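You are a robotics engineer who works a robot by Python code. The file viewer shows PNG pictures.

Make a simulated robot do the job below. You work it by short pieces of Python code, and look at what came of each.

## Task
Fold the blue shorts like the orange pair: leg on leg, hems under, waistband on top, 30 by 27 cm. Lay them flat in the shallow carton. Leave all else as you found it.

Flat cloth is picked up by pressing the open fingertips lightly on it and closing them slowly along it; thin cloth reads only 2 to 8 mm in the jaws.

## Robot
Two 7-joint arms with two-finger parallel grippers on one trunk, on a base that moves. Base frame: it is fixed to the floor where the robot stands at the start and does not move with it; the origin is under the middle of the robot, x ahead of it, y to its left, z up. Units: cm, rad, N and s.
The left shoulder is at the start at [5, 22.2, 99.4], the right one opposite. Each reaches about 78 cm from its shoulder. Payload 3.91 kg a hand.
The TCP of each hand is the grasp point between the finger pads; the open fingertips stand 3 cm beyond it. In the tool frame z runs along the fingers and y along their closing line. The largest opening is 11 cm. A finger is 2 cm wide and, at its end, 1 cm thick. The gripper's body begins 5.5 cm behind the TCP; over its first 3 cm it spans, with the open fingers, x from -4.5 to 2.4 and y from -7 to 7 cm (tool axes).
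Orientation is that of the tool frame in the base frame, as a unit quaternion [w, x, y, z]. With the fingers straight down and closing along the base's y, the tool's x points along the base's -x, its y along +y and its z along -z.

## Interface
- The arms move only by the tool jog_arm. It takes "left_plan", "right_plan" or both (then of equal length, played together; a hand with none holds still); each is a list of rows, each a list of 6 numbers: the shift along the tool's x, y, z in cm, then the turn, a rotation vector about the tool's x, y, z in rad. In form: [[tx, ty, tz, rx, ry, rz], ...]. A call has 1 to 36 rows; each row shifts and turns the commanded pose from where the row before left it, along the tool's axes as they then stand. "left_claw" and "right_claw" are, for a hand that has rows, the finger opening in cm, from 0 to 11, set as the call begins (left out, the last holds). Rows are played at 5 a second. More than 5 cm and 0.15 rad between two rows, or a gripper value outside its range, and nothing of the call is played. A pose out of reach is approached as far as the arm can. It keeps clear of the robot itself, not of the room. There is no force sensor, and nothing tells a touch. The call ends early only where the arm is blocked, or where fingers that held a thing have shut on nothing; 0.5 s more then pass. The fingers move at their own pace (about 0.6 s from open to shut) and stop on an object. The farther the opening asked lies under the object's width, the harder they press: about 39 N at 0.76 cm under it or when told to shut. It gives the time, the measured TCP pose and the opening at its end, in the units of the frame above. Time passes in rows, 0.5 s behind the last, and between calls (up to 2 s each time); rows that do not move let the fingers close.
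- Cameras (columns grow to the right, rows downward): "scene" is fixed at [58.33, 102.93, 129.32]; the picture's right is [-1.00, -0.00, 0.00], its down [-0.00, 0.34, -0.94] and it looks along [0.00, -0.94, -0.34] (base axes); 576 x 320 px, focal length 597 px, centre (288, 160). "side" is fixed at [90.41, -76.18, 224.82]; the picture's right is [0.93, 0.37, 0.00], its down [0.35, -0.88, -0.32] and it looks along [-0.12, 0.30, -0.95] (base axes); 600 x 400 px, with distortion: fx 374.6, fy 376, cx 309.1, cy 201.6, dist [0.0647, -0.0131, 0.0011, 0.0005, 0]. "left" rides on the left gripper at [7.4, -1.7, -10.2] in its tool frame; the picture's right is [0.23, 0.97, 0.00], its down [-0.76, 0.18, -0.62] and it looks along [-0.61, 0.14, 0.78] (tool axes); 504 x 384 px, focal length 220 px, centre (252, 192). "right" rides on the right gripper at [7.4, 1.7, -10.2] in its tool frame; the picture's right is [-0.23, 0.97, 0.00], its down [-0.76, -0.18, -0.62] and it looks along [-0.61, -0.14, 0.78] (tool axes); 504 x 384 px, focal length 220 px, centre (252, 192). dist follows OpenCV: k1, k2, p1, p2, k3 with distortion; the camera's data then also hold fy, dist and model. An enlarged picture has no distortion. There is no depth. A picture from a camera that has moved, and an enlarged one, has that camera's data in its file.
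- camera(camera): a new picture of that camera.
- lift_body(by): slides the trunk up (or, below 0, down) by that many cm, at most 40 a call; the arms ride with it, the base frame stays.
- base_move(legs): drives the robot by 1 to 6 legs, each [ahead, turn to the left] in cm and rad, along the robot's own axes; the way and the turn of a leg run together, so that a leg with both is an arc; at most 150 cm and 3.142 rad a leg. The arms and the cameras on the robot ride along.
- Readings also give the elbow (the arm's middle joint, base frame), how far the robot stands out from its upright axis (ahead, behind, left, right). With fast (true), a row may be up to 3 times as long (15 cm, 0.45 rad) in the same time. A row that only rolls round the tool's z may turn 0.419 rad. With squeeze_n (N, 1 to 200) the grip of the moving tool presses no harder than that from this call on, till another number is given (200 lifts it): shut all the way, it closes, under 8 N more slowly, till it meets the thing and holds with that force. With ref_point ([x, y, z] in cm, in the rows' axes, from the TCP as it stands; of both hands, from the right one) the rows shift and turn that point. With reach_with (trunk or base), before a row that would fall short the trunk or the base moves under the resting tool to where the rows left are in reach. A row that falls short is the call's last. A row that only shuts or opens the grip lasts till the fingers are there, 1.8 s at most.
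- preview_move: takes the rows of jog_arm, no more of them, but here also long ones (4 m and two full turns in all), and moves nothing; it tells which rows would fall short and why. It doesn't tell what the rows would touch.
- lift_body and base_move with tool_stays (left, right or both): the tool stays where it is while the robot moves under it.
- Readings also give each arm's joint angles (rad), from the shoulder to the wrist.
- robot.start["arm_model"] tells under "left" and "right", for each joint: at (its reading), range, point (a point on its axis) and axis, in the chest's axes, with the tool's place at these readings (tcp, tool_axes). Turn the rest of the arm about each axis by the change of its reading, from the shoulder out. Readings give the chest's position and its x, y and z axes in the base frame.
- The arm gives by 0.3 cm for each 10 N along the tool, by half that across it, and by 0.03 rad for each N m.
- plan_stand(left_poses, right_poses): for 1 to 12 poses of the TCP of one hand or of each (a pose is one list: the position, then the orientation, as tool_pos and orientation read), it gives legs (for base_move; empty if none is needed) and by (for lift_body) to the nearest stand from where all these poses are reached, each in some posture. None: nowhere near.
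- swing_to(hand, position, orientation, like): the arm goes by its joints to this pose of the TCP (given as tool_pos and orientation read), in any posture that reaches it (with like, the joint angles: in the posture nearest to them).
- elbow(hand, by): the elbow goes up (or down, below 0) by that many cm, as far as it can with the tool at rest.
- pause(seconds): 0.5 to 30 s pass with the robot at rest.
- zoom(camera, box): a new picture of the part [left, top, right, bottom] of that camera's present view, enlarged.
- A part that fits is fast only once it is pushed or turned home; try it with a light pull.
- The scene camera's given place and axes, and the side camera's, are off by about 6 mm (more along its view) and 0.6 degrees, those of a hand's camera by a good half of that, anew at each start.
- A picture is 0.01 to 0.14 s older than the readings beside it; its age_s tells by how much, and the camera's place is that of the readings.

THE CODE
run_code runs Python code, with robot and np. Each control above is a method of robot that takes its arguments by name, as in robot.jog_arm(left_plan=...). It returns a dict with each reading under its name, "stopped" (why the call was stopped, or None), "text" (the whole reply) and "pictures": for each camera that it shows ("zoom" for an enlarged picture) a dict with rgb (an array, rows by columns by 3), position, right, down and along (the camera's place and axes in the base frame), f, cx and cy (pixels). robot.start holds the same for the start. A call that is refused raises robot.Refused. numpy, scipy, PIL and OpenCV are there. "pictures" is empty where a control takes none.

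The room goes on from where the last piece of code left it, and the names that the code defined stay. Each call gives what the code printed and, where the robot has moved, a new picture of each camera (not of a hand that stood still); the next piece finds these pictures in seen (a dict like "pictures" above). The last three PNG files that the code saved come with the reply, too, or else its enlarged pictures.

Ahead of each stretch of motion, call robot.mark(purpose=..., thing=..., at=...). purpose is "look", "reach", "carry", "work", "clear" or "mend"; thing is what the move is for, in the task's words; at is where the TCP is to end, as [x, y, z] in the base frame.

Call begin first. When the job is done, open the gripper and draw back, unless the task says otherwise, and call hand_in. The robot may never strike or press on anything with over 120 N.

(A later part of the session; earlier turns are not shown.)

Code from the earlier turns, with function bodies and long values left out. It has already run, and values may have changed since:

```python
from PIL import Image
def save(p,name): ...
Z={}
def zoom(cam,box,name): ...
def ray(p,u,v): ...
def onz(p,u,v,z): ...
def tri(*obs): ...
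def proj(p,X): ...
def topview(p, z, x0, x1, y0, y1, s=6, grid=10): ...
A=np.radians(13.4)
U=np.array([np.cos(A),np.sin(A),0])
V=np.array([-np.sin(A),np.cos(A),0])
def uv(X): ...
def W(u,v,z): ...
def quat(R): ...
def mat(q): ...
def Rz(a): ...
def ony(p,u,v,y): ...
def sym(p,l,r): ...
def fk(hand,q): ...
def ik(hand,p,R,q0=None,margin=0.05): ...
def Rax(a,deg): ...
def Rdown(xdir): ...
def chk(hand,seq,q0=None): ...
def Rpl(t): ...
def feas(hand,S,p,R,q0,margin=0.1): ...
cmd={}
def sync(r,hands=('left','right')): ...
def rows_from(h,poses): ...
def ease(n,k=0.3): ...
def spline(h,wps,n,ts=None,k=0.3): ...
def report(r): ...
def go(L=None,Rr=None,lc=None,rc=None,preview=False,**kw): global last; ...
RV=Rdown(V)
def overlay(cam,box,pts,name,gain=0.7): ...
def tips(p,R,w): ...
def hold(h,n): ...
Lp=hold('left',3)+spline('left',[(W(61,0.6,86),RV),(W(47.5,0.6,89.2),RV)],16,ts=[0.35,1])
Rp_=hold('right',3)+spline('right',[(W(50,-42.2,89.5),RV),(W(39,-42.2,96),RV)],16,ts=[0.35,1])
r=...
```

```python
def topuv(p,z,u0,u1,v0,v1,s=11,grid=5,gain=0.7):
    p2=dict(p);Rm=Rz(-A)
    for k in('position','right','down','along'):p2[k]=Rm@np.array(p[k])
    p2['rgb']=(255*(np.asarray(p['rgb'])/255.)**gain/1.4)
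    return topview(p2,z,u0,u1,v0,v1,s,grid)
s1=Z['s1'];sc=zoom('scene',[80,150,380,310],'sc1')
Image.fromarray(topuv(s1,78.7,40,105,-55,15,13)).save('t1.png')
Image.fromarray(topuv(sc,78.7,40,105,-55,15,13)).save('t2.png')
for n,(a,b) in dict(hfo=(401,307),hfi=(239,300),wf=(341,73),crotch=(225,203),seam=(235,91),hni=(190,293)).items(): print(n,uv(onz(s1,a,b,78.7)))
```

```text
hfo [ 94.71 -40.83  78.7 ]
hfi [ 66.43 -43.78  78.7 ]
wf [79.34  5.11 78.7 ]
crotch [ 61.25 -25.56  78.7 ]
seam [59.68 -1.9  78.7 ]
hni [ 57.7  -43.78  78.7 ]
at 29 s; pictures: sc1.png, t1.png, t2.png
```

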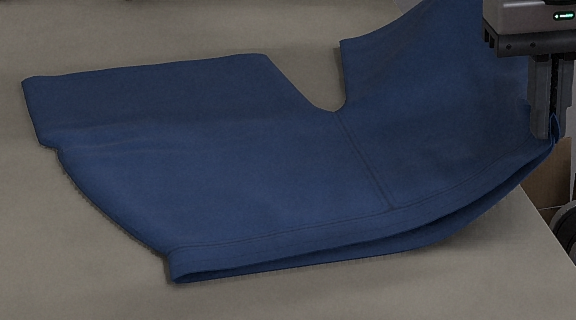

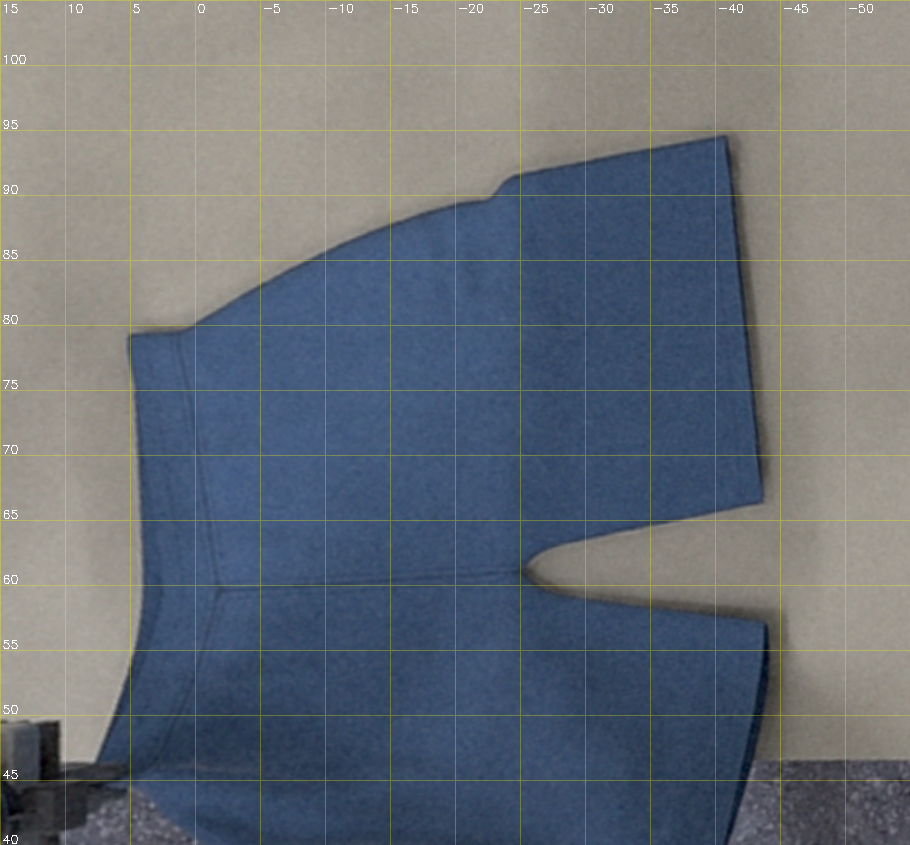

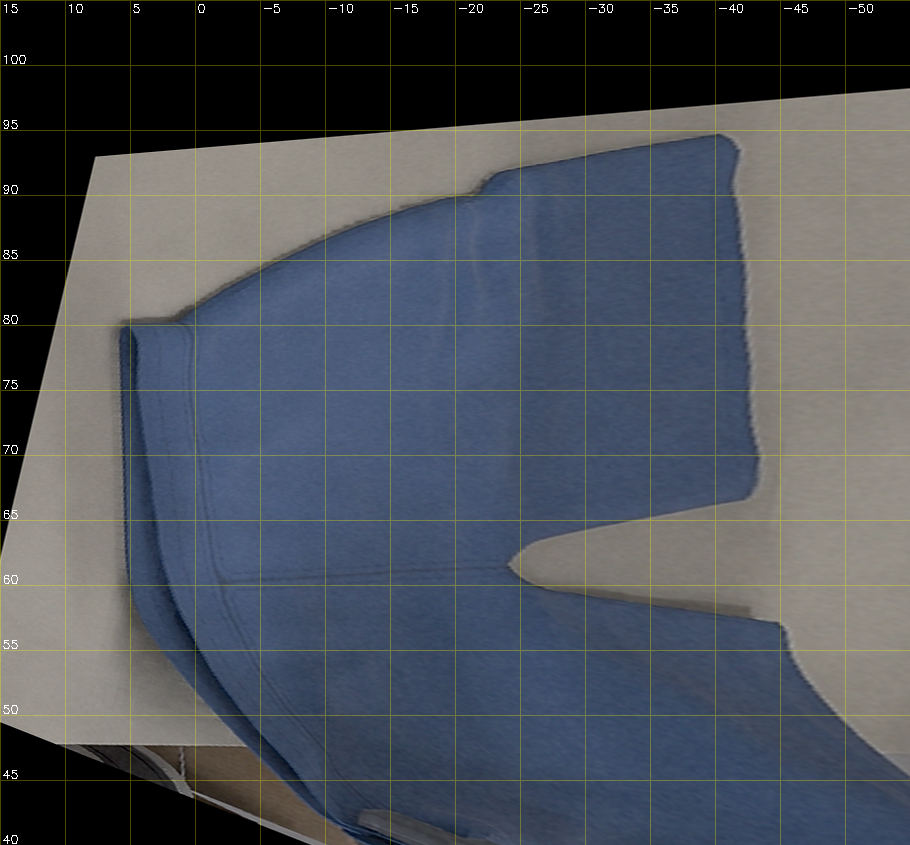

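```python
Lp=spline('left',[(W(47.0,0.7,90.8),RV),(W(51,1.0,94.0),RV),(W(58.5,1.5,95.6),RV)],15,ts=[0.22,0.58,1])
Rp_=spline('right',[(W(37.5,-42.1,100.5),RV),(W(45,-41.7,105.5),RV),(W(59.5,-41.2,107.6),RV)],15,ts=[0.22,0.58,1])
print([round(float(np.linalg.norm(a[0]-b[0])),1) for a,b in zip(Lp,Rp_)])
r=robot.preview_move(left_plan=rows_from('left',Lp),right_plan=rows_from('right',Rp_));print(r['text'])
if 'every row' in r['text']:
    robot.mark(purpose='work',thing='blue shorts (fold leg onto leg)',at=[float(x) for x in Rp_[-1][0]])
    r=go(Lp,Rp_)
    zoom('side',[230,70,460,240],'s1');zoom('scene',[80,100,380,310],'sc1')
```

```text
[44.2, 44.4, 44.6, 44.8, 45.0, 44.9, 44.8, 44.7, 44.5, 44.4, 44.4, 44.4, 44.4, 44.4, 44.4]
every row is in reach
left_plan 15 max step 1.74 cm 0.000 rad
right_plan 15 max step 3.32 cm 0.000 rad
left uvz [58.49  1.45 95.53] cmd [58.5  1.5 95.6] rot err 0.2 w 0.46 q [1.82, 0.859, -1.88, 1.251, 1.763, -1.513, -1.251] elbow [ 30.66   8.73 115.9 ]
right uvz [ 59.53 -41.16 107.55] cmd [ 59.5 -41.2 107.6] rot err 0.3 w 0.99 q [1.913, 0.251, -1.628, 1.103, -1.286, 1.747, -0.667] elbow [ 40.59 -62.2  121.  ]
t 32.5 base [  7.06 -35.98] 2.1 chest [  6.91 -35.72 111.3 ] stopped None
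at 33 s; pictures: scene, right, left, side, s1.png, sc1.png
```

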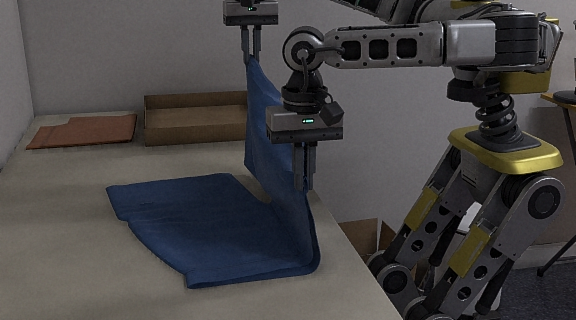

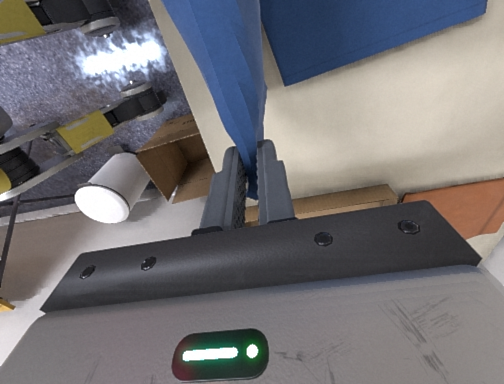

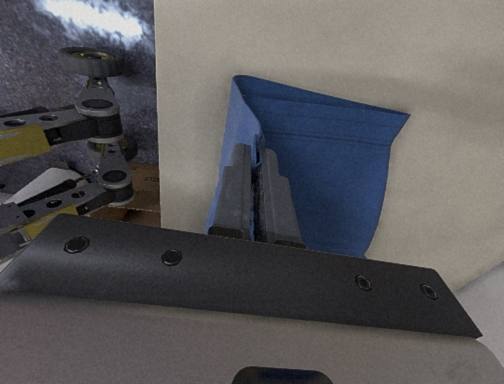

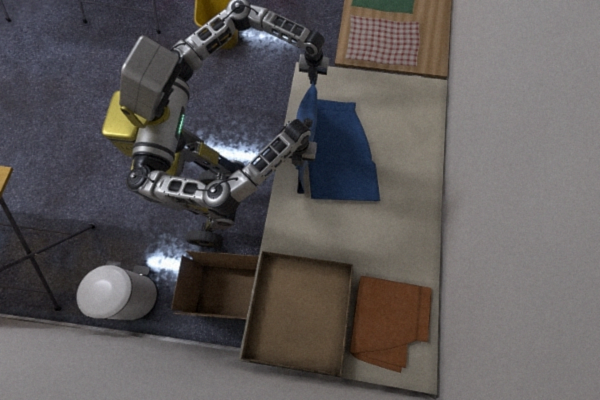

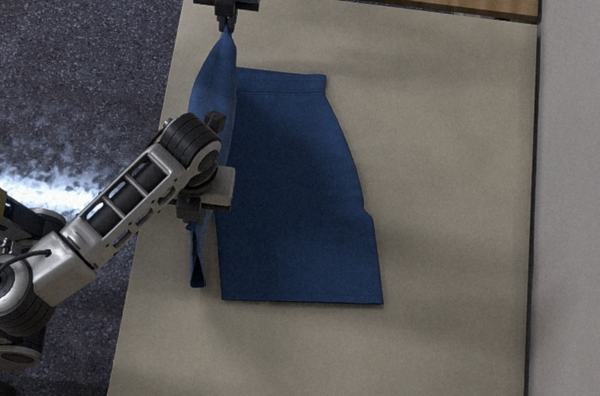

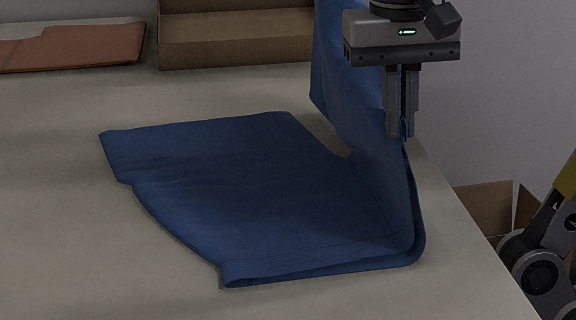

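```python
s1=Z['s1']
for n,(a,b) in dict(hfo=(384,304),hfi=(222,299),wf=(326,74)).items(): print(n,uv(onz(s1,a,b,78.7)))
print('hand cams',uv(onz(seen['left'],410,115,79)),uv(onz(seen['right'],284,85,78.5)),uv(onz(seen['right'],486,12,78.7)))
r=robot.base_move(legs=[[23,0]],tool_stays='both');print(r['text']);last=r;report(r)
```

```text
hfo [ 91.71 -40.72  78.7 ]
hfi [ 63.45 -44.04  78.7 ]
wf [76.5   4.46 78.7 ]
hand cams [77.47  3.95 79.  ] [ 64.29 -43.59  78.5 ] [ 92.44 -40.6   78.7 ]
t: 41.4
left_tool_pos: [56.37, 14.82, 95.54]
left_orientation: [-0.001, 0.622, 0.783, -0.001]
left_width: 0.46
left_joint angles: [1.988, 1.52, -1.88, 2.206, 1.653, -1.648, -0.927]
left_elbow: [29.3, 24.6, 112.2]
right_tool_pos: [67.08, -26.5, 107.53]
right_orientation: [0.001, 0.62, 0.784, -0.002]
right_width: 0.99
right_joint angles: [2.053, 0.548, -1.525, 2.056, -1.066, 1.639, 0.0]
right_elbow: [72.0, -54.81, 123.7]
trunk travel left (down, up): [-35.6, 12.7]
robot x, y, heading: [35.15, -27.72, 0.273]
stands out: [38.0, 29.0, 58.0, 42.0]
chest position: [35.05, -27.59, 111.38]
chest axes: [[0.964, 0.2658, -0.0001], [-0.2658, 0.964, 0.0], [0.0001, 0.0, 1.0]]
stopped in leg 1: the robot was blocked (the scanner: something stands in the base's way); the commanded pose is now the measured one
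left uvz [58.27  1.35 95.54] cmd [58.5  1.5 95.6] rot err 0.4 w 0.46 q [1.988, 1.52, -1.88, 2.206, 1.653, -1.648, -0.927] elbow [ 34.2   17.14 112.2 ]
right uvz [ 59.11 -41.32 107.53] cmd [ 59.5 -41.2 107.6] rot err 0.3 w 0.99 q [2.053, 0.548, -1.525, 2.056, -1.066, 1.639, 0.0] elbow [ 57.34 -70.   123.7 ]
t 41.4 base [ 27.77 -35.11] 2.2 chest [ 27.7  -34.96 111.38] stopped stopped in leg 1: the robot was blocked (the scanner: something stands in the base's way); the commanded pose is now the measured one
at 41 s; pictures: scene, right, side
```

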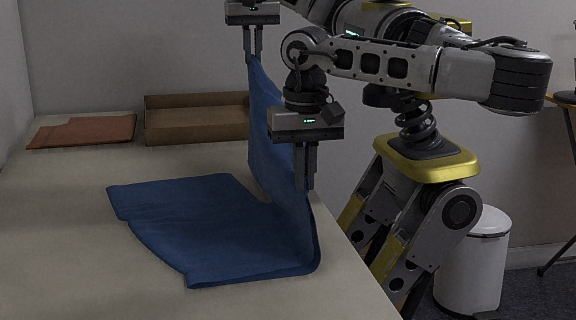

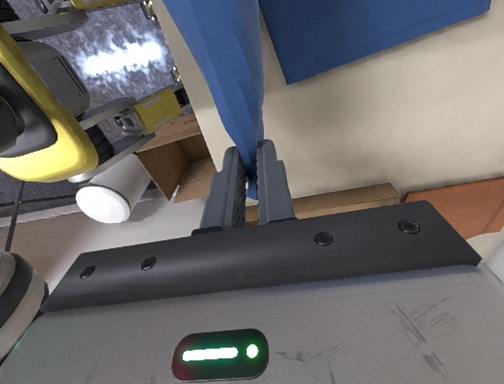

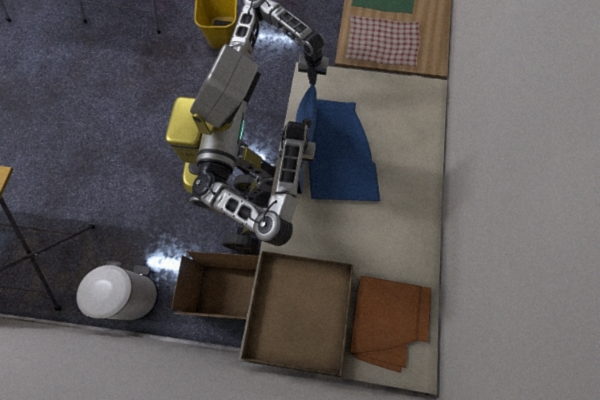

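```python
sync(last)
def tipw(u,v,z,R): return (W(u,v,z)-3*R[:,2],R)
def Rt(t,yaw): return Rz(np.radians(yaw))@Rax(V,t)@RV
print(Rt(25,0)[:,2]@U)
Lp=spline('left',[tipw(64.8,1.6,90.4,Rt(10,1)),tipw(69,1.7,86.3,Rt(18,2)),tipw(71.2,1.8,82.7,Rt(23,3)),tipw(71.9,1.8,80.4,Rt(25,3))],18,ts=[0.38,0.66,0.88,1])
Rp_=spline('right',[tipw(74,-40.5,99.9,Rt(1,2)),tipw(81,-40.1,91.8,Rt(2,4)),tipw(84.7,-39.9,84.4,Rt(3,5)),tipw(85.8,-39.8,79.9,Rt(4,5))],18,ts=[0.38,0.66,0.88,1])
print([round(float(np.linalg.norm(a[0]+3*a[1][:,2]-b[0]-3*b[1][:,2])),1) for a,b in zip(Lp,Rp_)])
r=robot.preview_move(left_plan=rows_from('left',Lp),right_plan=rows_from('right',Rp_));print(r['text'])
if 'every row' in r['text']:
    robot.mark(purpose='work',thing='blue shorts (fold leg onto leg)',at=[float(x) for x in Rp_[-1][0]])
    r=go(Lp,Rp_)
    zoom('side',[270,70,440,240],'s1');zoom('scene',[80,130,380,310],'sc1')
```

```text
-0.4226182617406995
[44.3, 44.3, 44.3, 44.2, 44.2, 44.1, 44.1, 44.1, 44.0, 43.9, 43.8, 43.8, 43.9, 43.9, 43.9, 43.9, 43.9, 43.9]
every row is in reach
left_plan 18 max step 1.87 cm 0.041 rad
right_plan 18 max step 3.22 cm 0.012 rad
left uvz [73.16  1.86 83.19] cmd [73.17  1.87 83.12] rot err 0.4 w 0.45 q [1.55, 0.747, -1.957, 1.066, 1.883, -1.627, -1.285] elbow [ 54.33   7.1  110.2 ]
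right uvz [ 86.08 -39.79  82.92] cmd [ 86.01 -39.78  82.89] rot err 0.3 w 0.98 q [1.452, 0.002, -1.763, 0.565, -1.44, 1.424, -1.059] elbow [ 62.89 -54.05 107.5 ]
t 45.8 base [ 27.77 -35.11] 2.2 chest [ 27.7  -34.95 111.41] stopped None
at 46 s; pictures: scene, right, left, side, s1.png, sc1.png
```

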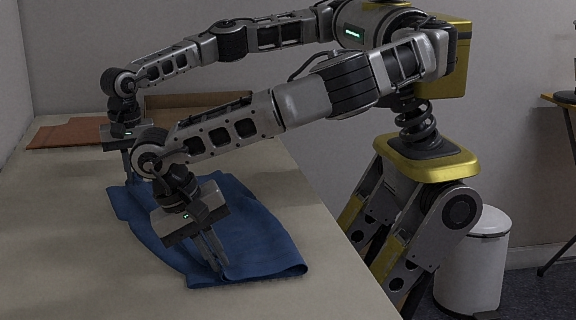

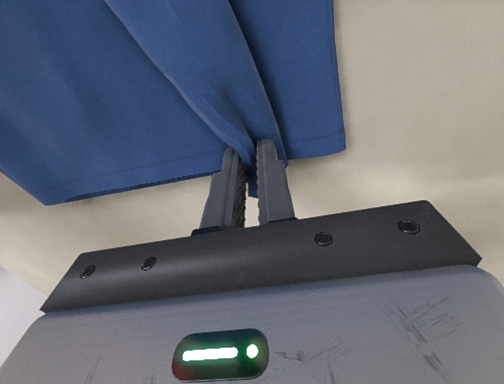

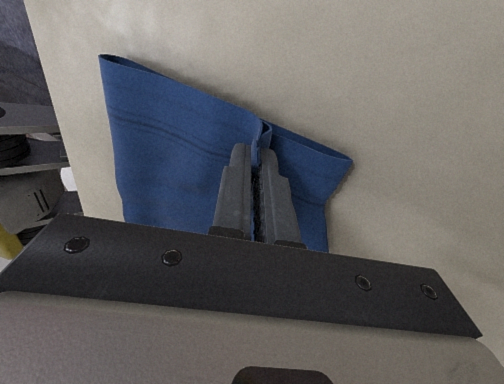

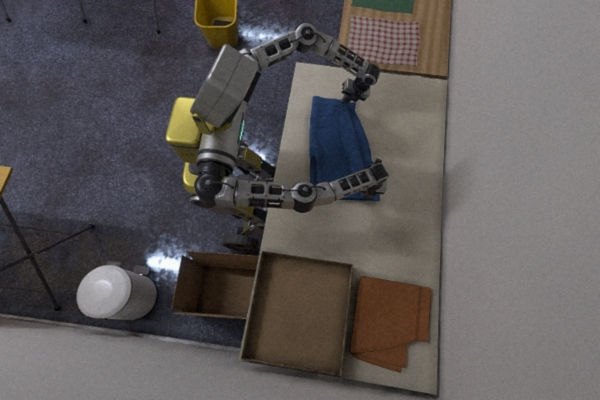

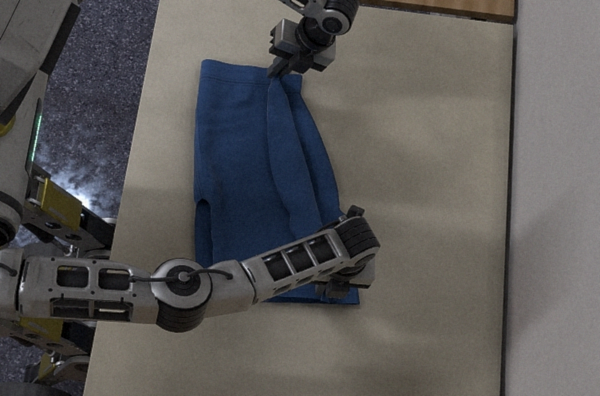

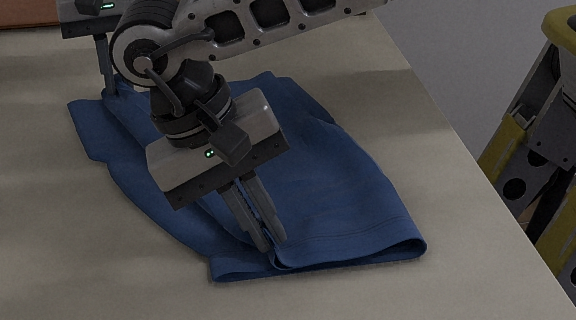

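```python
overlay('left',[80,30,380,260],[],'ol');overlay('right',[80,0,380,230],[],'or')
Image.fromarray(topuv(Z['s1'],79.3,45,100,-55,15,13)).save('t1.png')
```

```text
at 46 s; pictures: ol.png, or.png, t1.png
```

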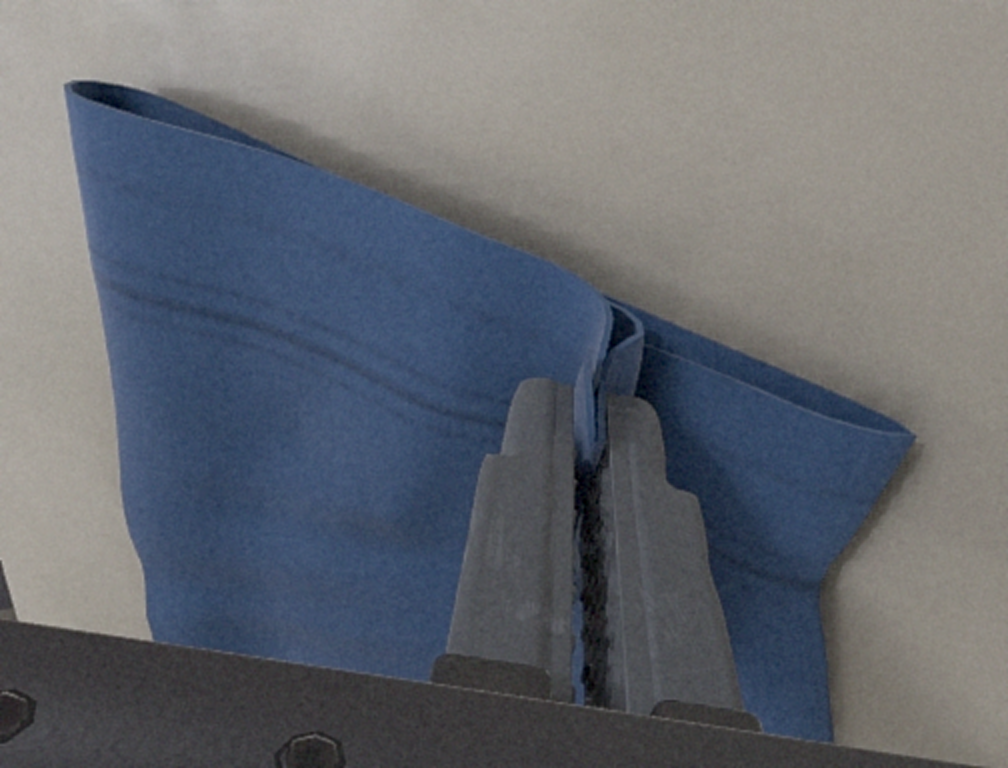

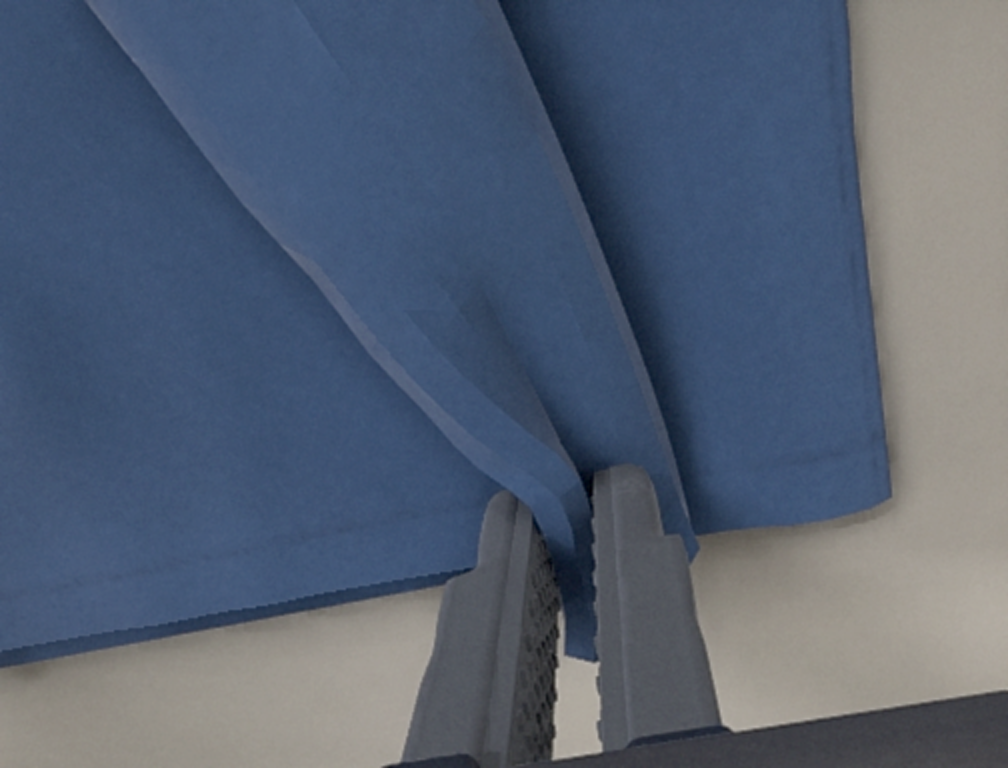

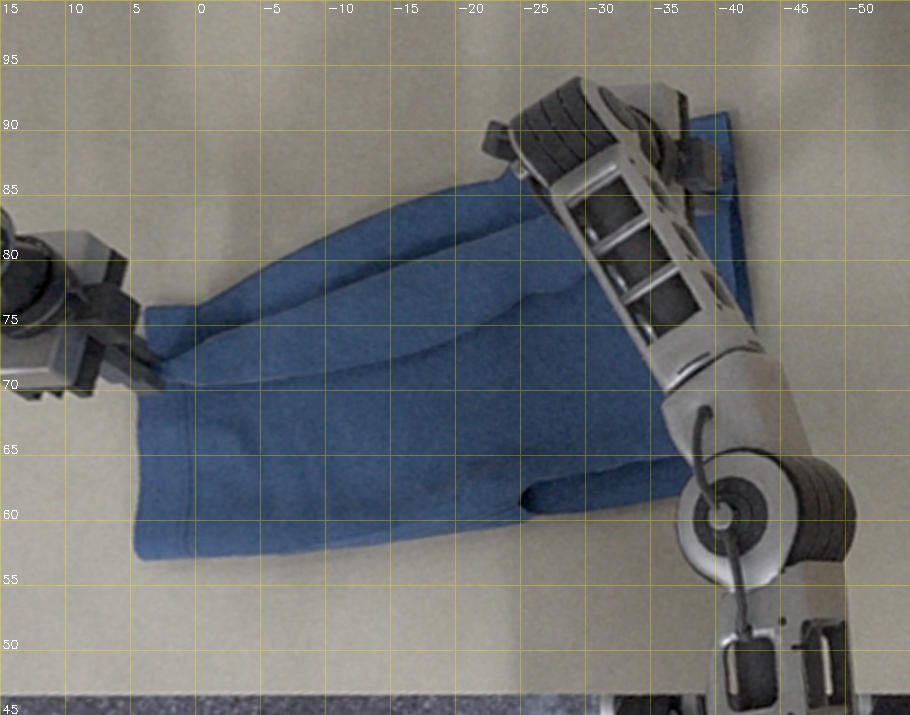

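```python
z=overlay('right',[0,100,200,252],[],'or')
Image.fromarray(topuv(seen['right'],79.0,50,100,-50,-10,18)).save('t1.png')
zoom('scene',[180,160,320,240],'sc1');Image.fromarray((255*(np.asarray(Z['sc1']['rgb'])/255.)**0.6).astype(np.uint8)).resize((1152,640),Image.BICUBIC).save('sc1.png')
```

```text
at 46 s; pictures: or.png, t1.png, sc1.png
```

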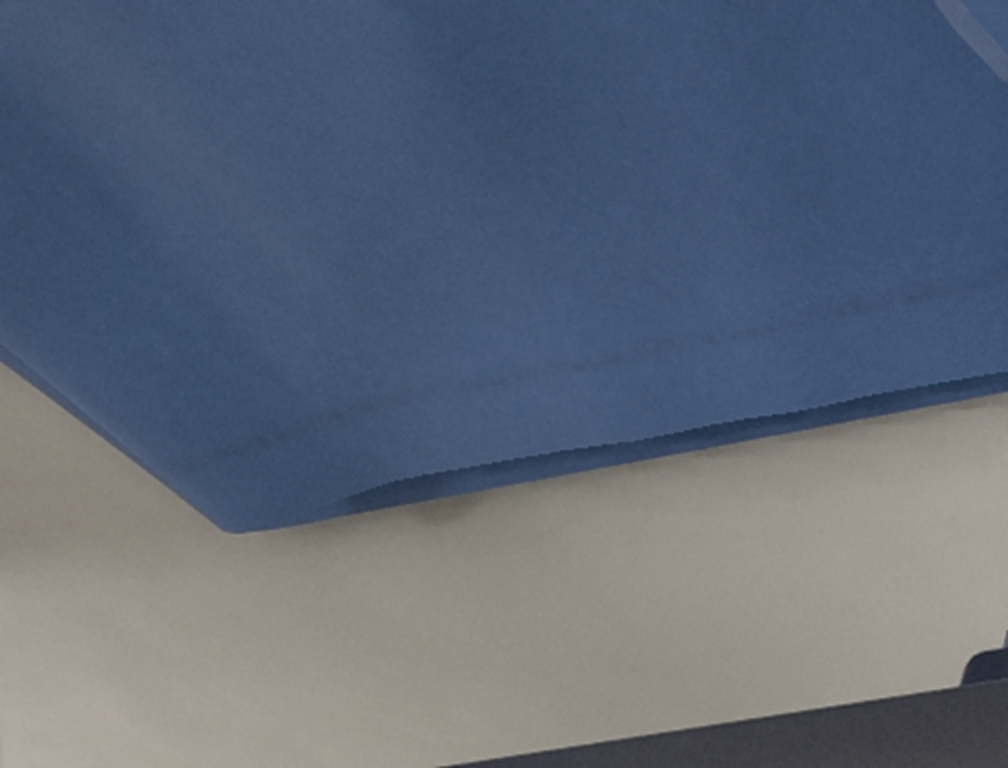

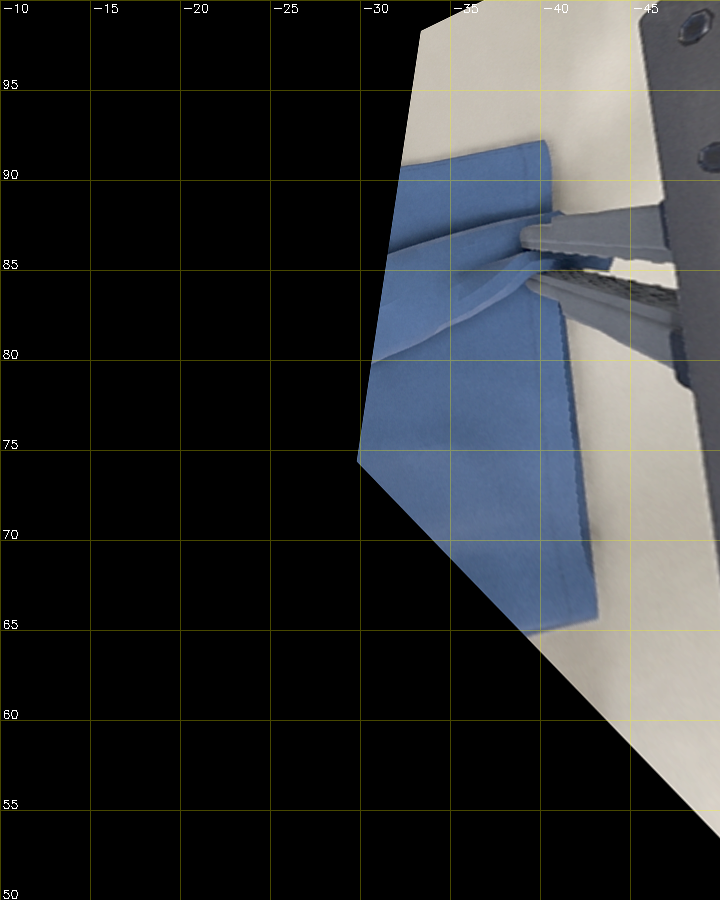

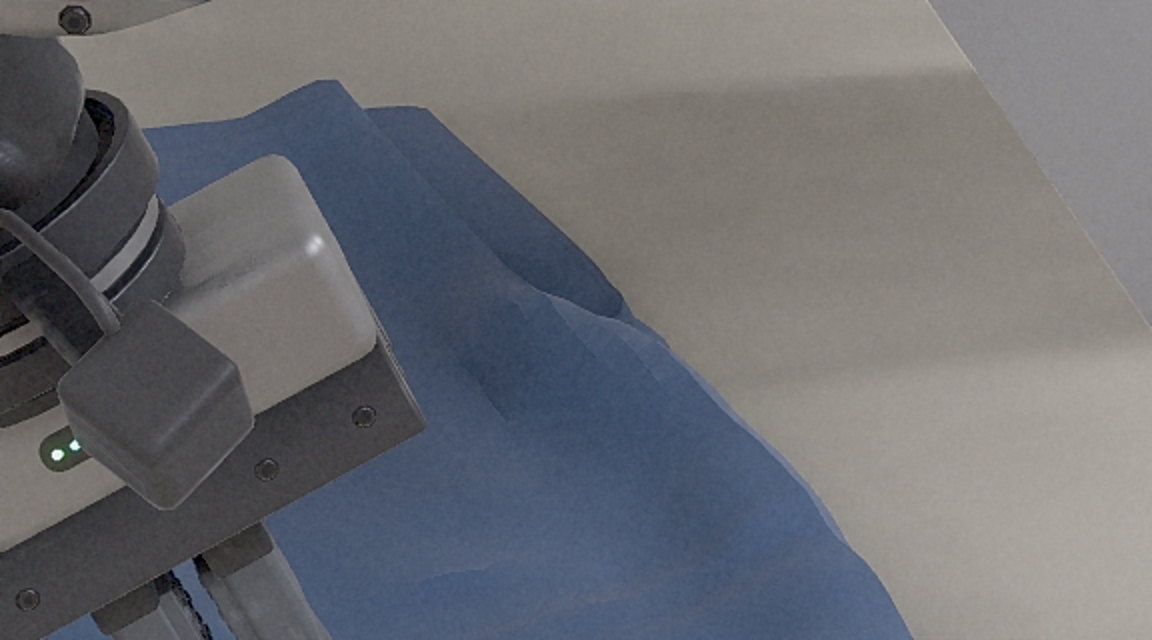

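```python
Lp=spline('left',[tipw(69,1.7,86.8,Rt(20,2)),tipw(62,1.6,92.0,Rt(10,1))],9,ts=[0.45,1])
Rp_=spline('right',[tipw(80.5,-40.1,92.5,Rt(4,4)),tipw(66.5,-40.8,103.5,Rt(4,2))],9,ts=[0.45,1],k=0.25)
c0=dict(cmd);cmd['left']=Lp[-1];cmd['right']=Rp_[-1]
Lp+=spline('left',[tipw(66,1.6,89.4,Rt(15,2)),tipw(69.5,1.7,85.4,Rt(21,2)),tipw(71.2,1.8,82.3,Rt(24,3)),tipw(71.7,1.8,80.4,Rt(25,3))],14,ts=[0.32,0.66,0.88,1])
Rp_+=spline('right',[tipw(73.5,-40.5,97.5,Rt(8,3)),tipw(79.5,-40.2,89.5,Rt(12,4)),tipw(82.2,-40.1,83.5,Rt(14,5)),tipw(82.8,-40.1,79.9,Rt(15,5))],14,ts=[0.32,0.66,0.88,1])
cmd.update(c0)
print([round(float(np.linalg.norm(a[0]+3*a[1][:,2]-b[0]-3*b[1][:,2])),1) for a,b in zip(Lp,Rp_)])
r=robot.preview_move(left_plan=rows_from('left',Lp),right_plan=rows_from('right',Rp_));print(r['text'])
if 'every row' in r['text']:
    robot.mark(purpose='mend',thing='blue shorts (top leg lay 2.5 cm too far)',at=[float(x) for x in Rp_[-1][0]])
    r=go(Lp,Rp_)
    zoom('side',[270,70,440,240],'s1');Image.fromarray(topuv(Z['s1'],79.3,45,100,-55,15,13)).save('t1.png')
    Image.fromarray(topuv(seen['right'],79.0,50,100,-50,-10,18)).save('t2.png')
    zoom('scene',[180,160,320,240],'sc1');Image.fromarray((255*(np.asarray(Z['sc1']['rgb'])/255.)**0.6).astype(np.uint8)).resize((1152,640),Image.BICUBIC).save('sc1.png')
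```

```text
[43.8, 43.8, 43.7, 43.7, 43.8, 43.8, 44.0, 44.1, 44.2, 44.1, 44.0, 43.9, 43.7, 43.6, 43.4, 43.3, 43.3, 43.3, 43.3, 43.3, 43.3, 43.3, 43.3]
every row is in reach
left_plan 23 max step 2.60 cm 0.050 rad
right_plan 23 max step 5.01 cm 0.023 rad
left uvz [73.05  1.84 83.21] cmd [72.97  1.87 83.12] rot err 0.1 w 0.45 q [1.562, 0.744, -1.983, 1.066, 1.902, -1.623, -1.288] elbow [ 54.4    6.98 110.3 ]
right uvz [ 83.56 -40.    82.87] cmd [ 83.57 -40.03  82.8 ] rot err 0.5 w 0.98 q [1.422, -0.11, -1.758, 0.326, -1.358, 1.613, -1.192] elbow [ 62.22 -50.8  106.6 ]
t 51.1 base [ 27.77 -35.11] 2.2 chest [ 27.69 -34.95 111.33] stopped None
at 51 s; pictures: scene, right, side, t1.png, t2.png, sc1.png
```

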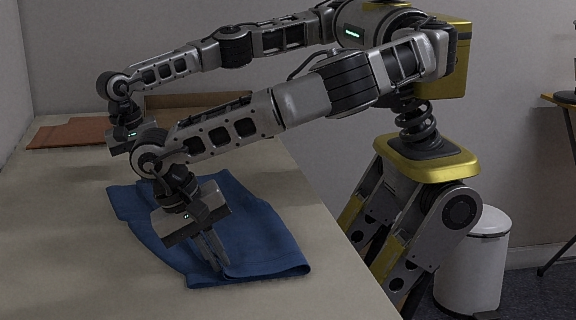

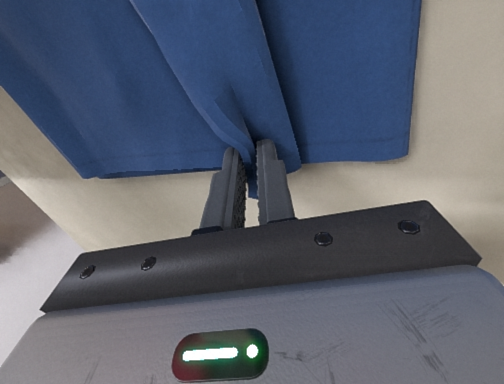

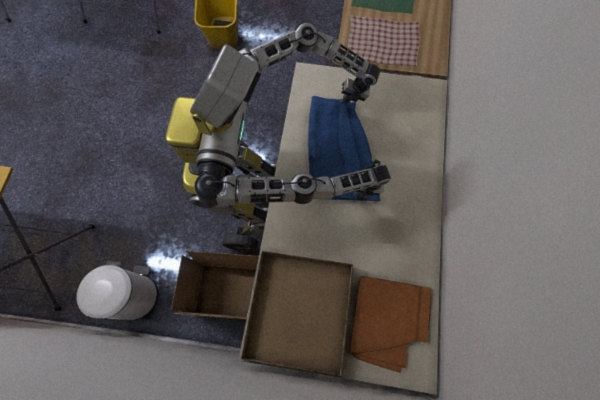

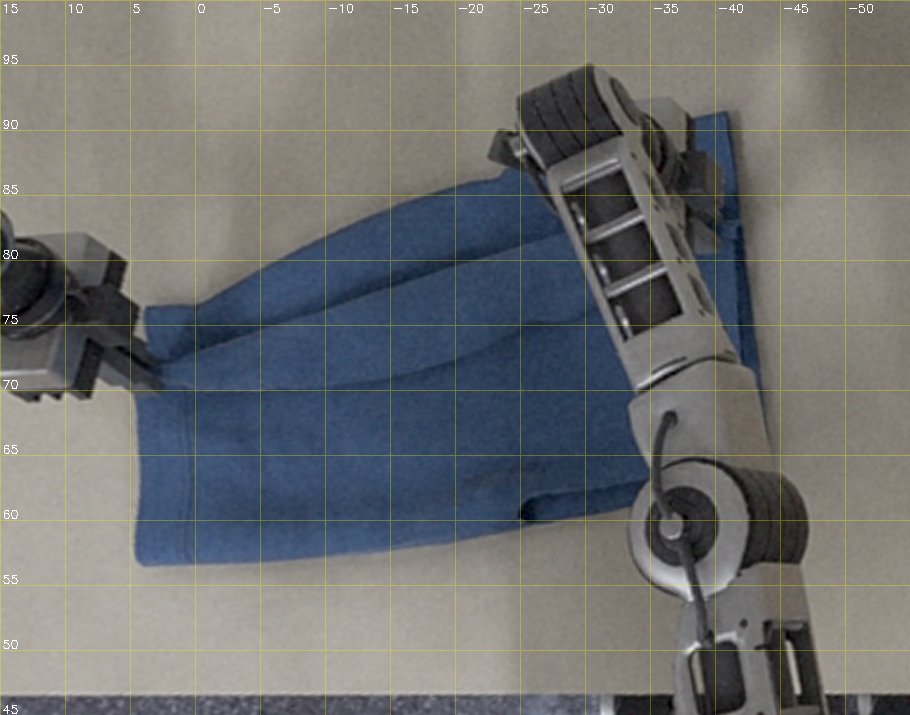

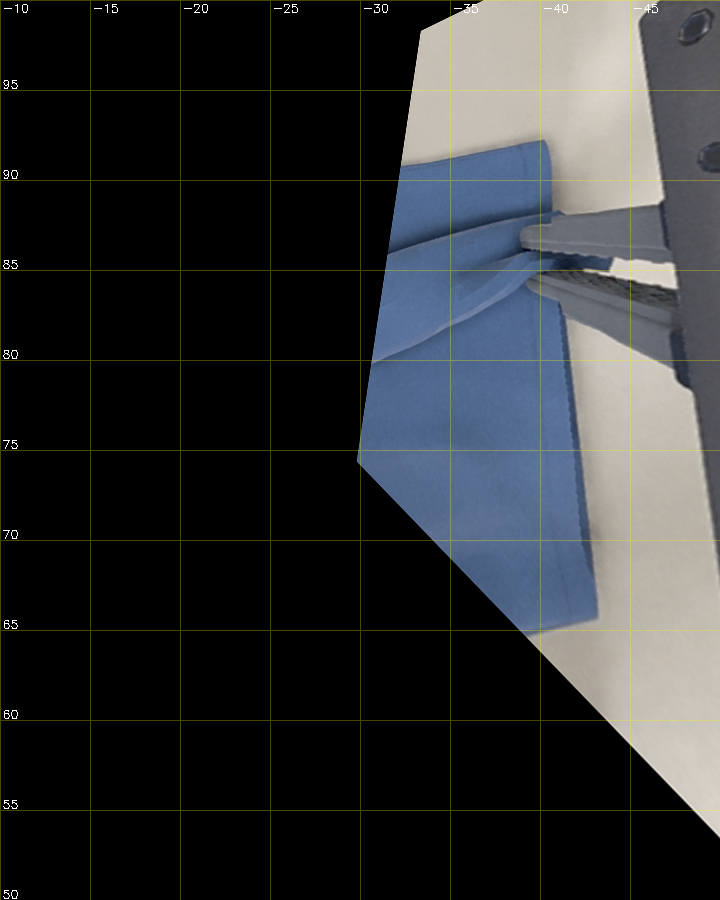

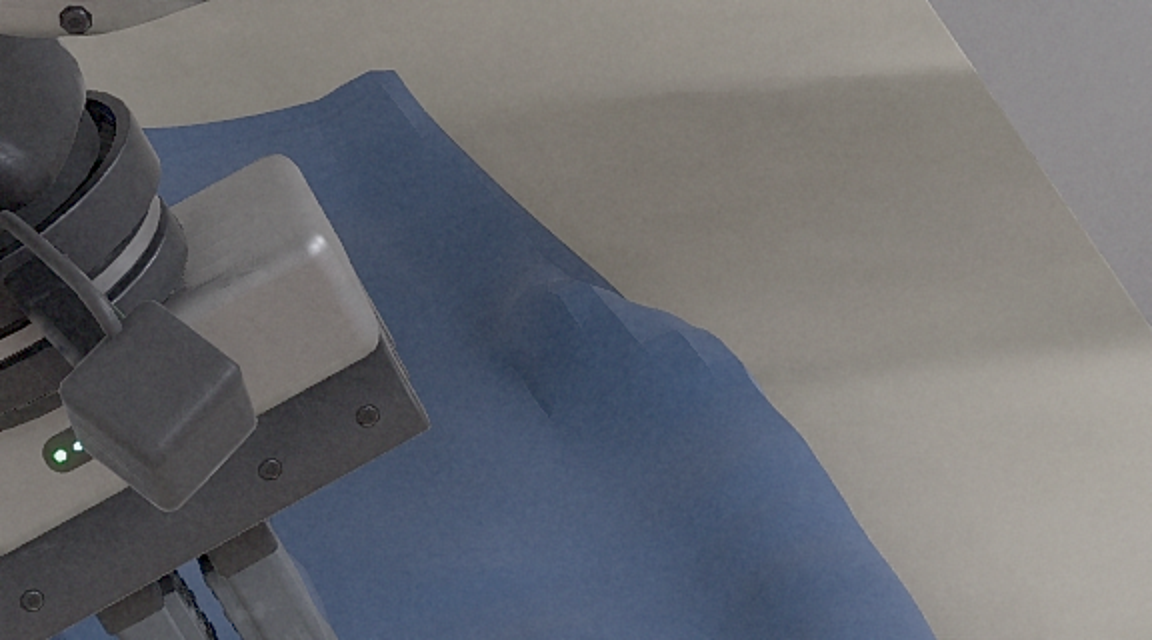

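```python
Lp=spline('left',[tipw(72.2,1.8,81.2,Rt(25,3)),tipw(75,1.5,83.5,Rt(15,3)),tipw(76,0,91,Rt(0,3))],11,ts=[0.25,0.55,1])
Rp_=spline('right',[tipw(83.2,-40.1,80.4,Rt(15,5)),tipw(86,-40,82.5,Rt(4,5)),tipw(86,-37,91,Rt(-8,5))],11,ts=[0.25,0.55,1])
r=robot.preview_move(left_plan=rows_from('left',Lp),right_plan=rows_from('right',Rp_));print(r['text'])
if 'every row' in r['text']:
    robot.mark(purpose='clear',thing='blue shorts',at=[float(x) for x in Rp_[-1][0]])
    r=go(Lp,Rp_,lc=6,rc=6,squeeze_n=200)
    zoom('side',[270,70,440,240],'s1');Image.fromarray(topuv(Z['s1'],79.3,45,100,-55,15,13)).save('t1.png')
    zoom('scene',[80,150,340,310],'sc1');Image.fromarray((255*(np.asarray(Z['sc1']['rgb'])/255.)**0.6).astype(np.uint8)).resize((1152,640),Image.BICUBIC).save('sc1.png')
```

```text
every row is in reach
left_plan 11 max step 2.21 cm 0.091 rad
right_plan 11 max step 2.55 cm 0.095 rad
left uvz [7.599e+01 3.000e-02 9.412e+01] cmd [76.  0. 94.] rot err 0.4 w 6.02 q [1.838, 0.953, -1.906, 1.489, 1.733, -1.464, -1.052] elbow [ 49.36  11.27 115.7 ]
right uvz [ 85.58 -36.97  94.02] cmd [ 85.58 -37.04  93.97] rot err 0.2 w 6.03 q [1.702, 0.136, -1.773, 1.002, -1.464, 1.388, -0.764] elbow [ 63.05 -58.09 114.8 ]
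t 54.3 base [ 27.77 -35.11] 2.2 chest [ 27.68 -34.95 111.38] stopped None
at 54 s; pictures: scene, right, left, side, s1.png, t1.png, sc1.png
```

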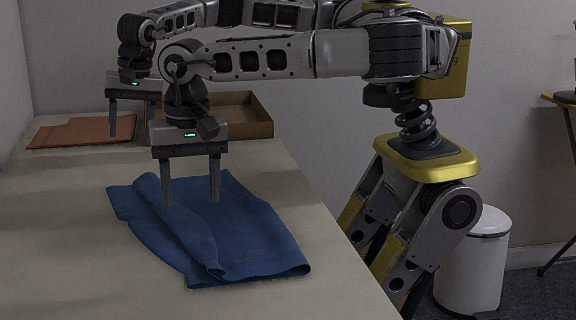

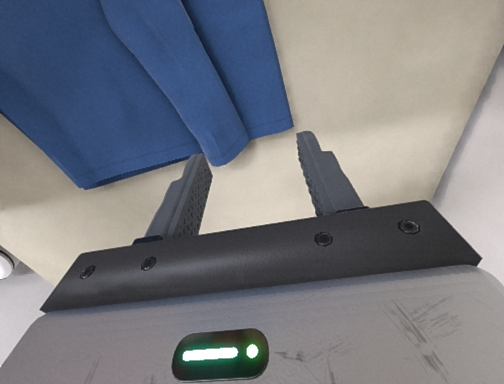

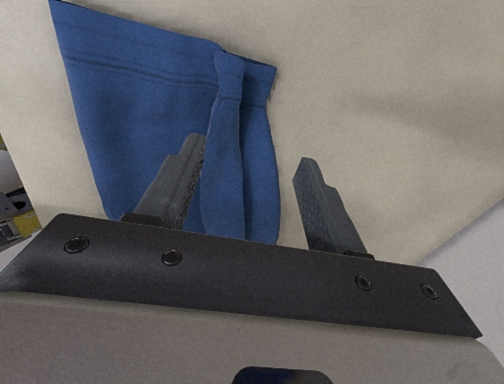

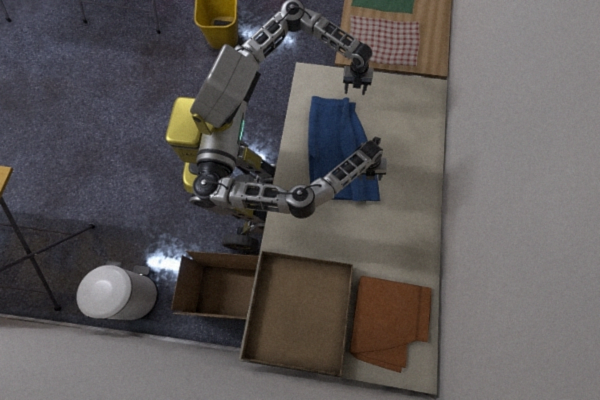

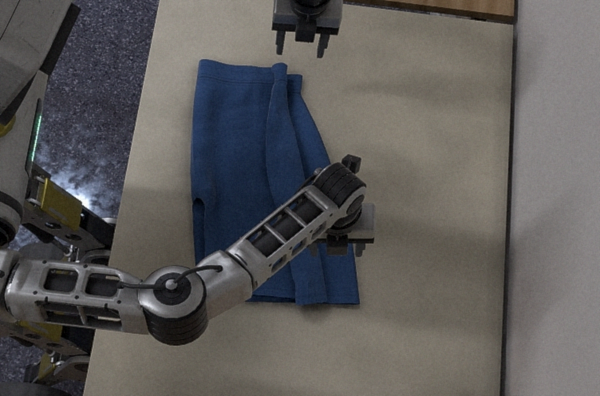

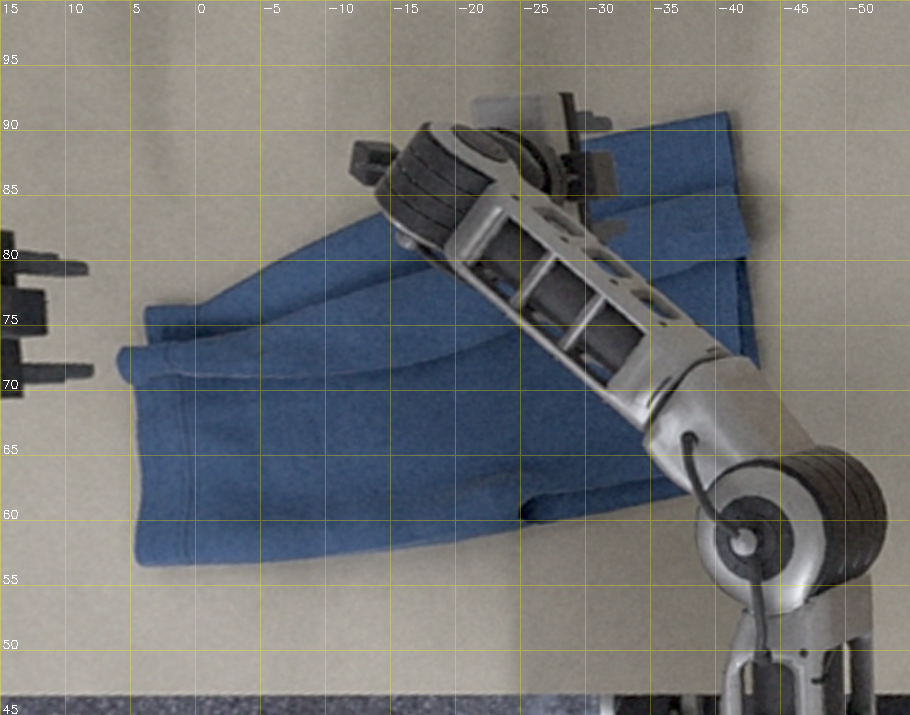

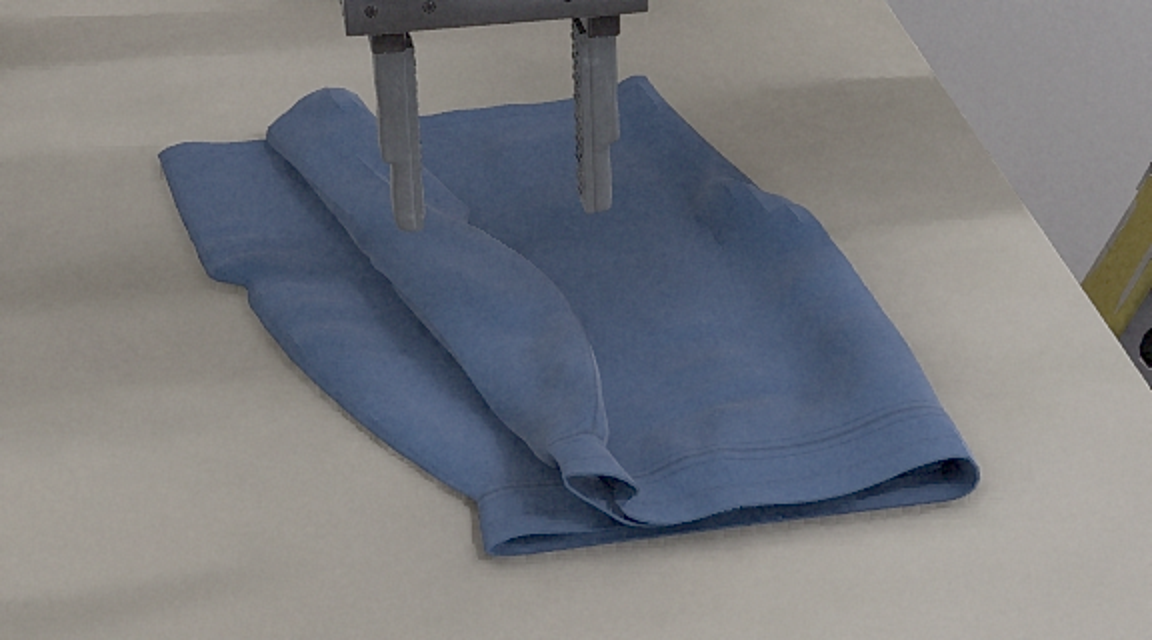

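```python
def RU(tilt,yaw): return Rz(np.radians(yaw))@Rax(V,-tilt)@Rdown(-U)
Lp=spline('left',[tipw(68.3,-10,83.0,RU(0,10))],16,k=0.2)
Rp_=spline('right',[tipw(73.3,-31.8,83.0,RU(0,17))],16,k=0.2)
r=go(Lp,Rp_,preview=True)
c0=dict(cmd);cmd['left']=Lp[-1];cmd['right']=Rp_[-1]
L2=spline('left',[tipw(82,-6.2,80.5,RU(10,15))],10);R2=spline('right',[tipw(89,-27.4,80.5,RU(22,15))],10)
cmd.update(c0)
r2=go(Lp+L2,Rp_+R2,preview=True)
if 'every row' in r['text']:
    robot.mark(purpose='mend',thing='blue shorts (side edge rolled back)',at=[float(x) for x in Rp_[-1][0]])
    r=go(Lp,Rp_,lc=10,rc=10)
```

```text
left_plan 16 max step 1.17 cm 0.132 rad
right_plan 16 max step 1.21 cm 0.139 rad
every row is in reach
left_plan 26 max step 1.99 cm 0.132 rad
right_plan 26 max step 2.20 cm 0.139 rad
every row is in reach
left_plan 16 max step 1.17 cm 0.132 rad
right_plan 16 max step 1.21 cm 0.139 rad
left uvz [ 68.36 -10.01  86.06] cmd [ 68.3 -10.   86. ] rot err 0.2 w 10.02 q [1.773, 0.915, -2.044, 1.911, 1.585, -1.237, 1.101] elbow [ 50.53  10.58 114.5 ]
right uvz [ 73.25 -31.77  85.97] cmd [ 73.3 -31.8  86. ] rot err 0.2 w 10.03 q [1.583, 0.14, -1.805, 1.393, -1.517, 1.34, -2.157] elbow [ 63.25 -58.14 111.3 ]
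t 57.9 base [ 27.77 -35.11] 2.2 chest [ 27.7  -34.95 111.44] stopped None
at 58 s; pictures: scene, right, left, side
```

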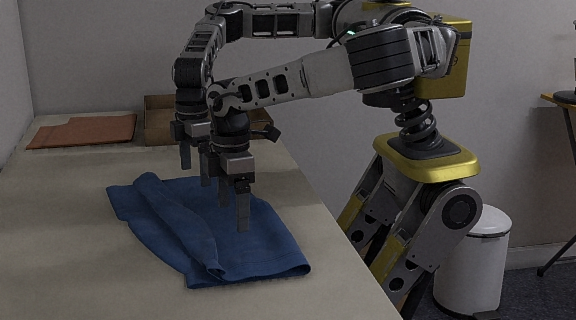

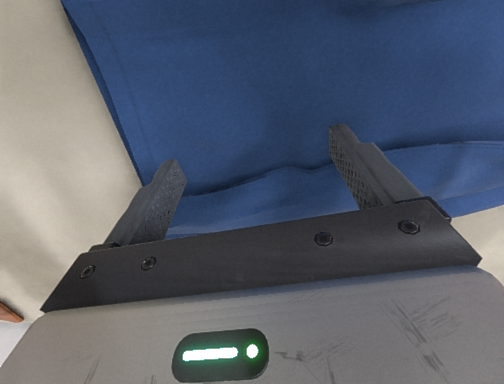

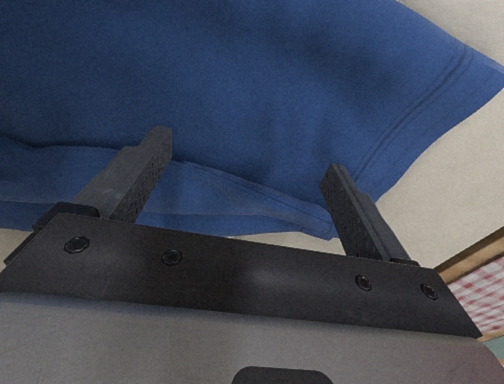

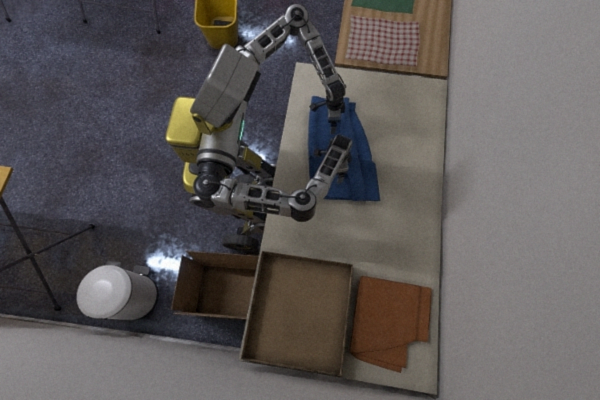

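```python
Lc=seen['left'];Rc=seen['right']
for z in (79,79.6,80.2):
    print(z,'R',[tuple(uv(onz(Rc,*p,z))[:2].round(1).tolist()) for p in [(190,196),(245,180),(280,166),(320,168),(420,145),(480,141)]])
    print(z,'L',[tuple(uv(onz(Lc,*p,z))[:2].round(1).tolist()) for p in [(5,137),(30,144),(100,148),(180,162),(240,178),(300,199)]])
overlay('left',[0,80,360,260],[],'ol',0.6);overlay('right',[140,80,504,260],[],'or',0.6)
zoom('scene',[100,160,260,300],'sc1');Image.fromarray((255*(np.asarray(Z['sc1']['rgb'])/255.)**0.6).astype(np.uint8)).resize((1152,640),Image.BICUBIC).save('sc1.png')
```

```text
79 R [(80.2, -37.5), (77.9, -32.1), (76.1, -29.0), (76.1, -25.3), (73.3, -17.4), (72.6, -12.6)]
79 L [(76.6, -28.9), (76.5, -27.1), (74.6, -21.6), (73.3, -15.0), (72.9, -9.4), (73.0, -2.8)]
79.6 R [(79.7, -37.4), (77.5, -32.1), (75.8, -29.1), (75.7, -25.6), (73.0, -18.0), (72.4, -13.3)]
79.6 L [(76.0, -28.4), (76.0, -26.6), (74.2, -21.3), (72.9, -14.9), (72.5, -9.5), (72.6, -3.1)]
80.2 R [(79.2, -37.2), (77.0, -32.1), (75.4, -29.2), (75.4, -25.8), (72.8, -18.5), (72.1, -14.0)]
80.2 L [(75.5, -27.8), (75.5, -26.1), (73.7, -21.0), (72.5, -14.9), (72.1, -9.6), (72.2, -3.5)]
at 58 s; pictures: ol.png, or.png, sc1.png
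```

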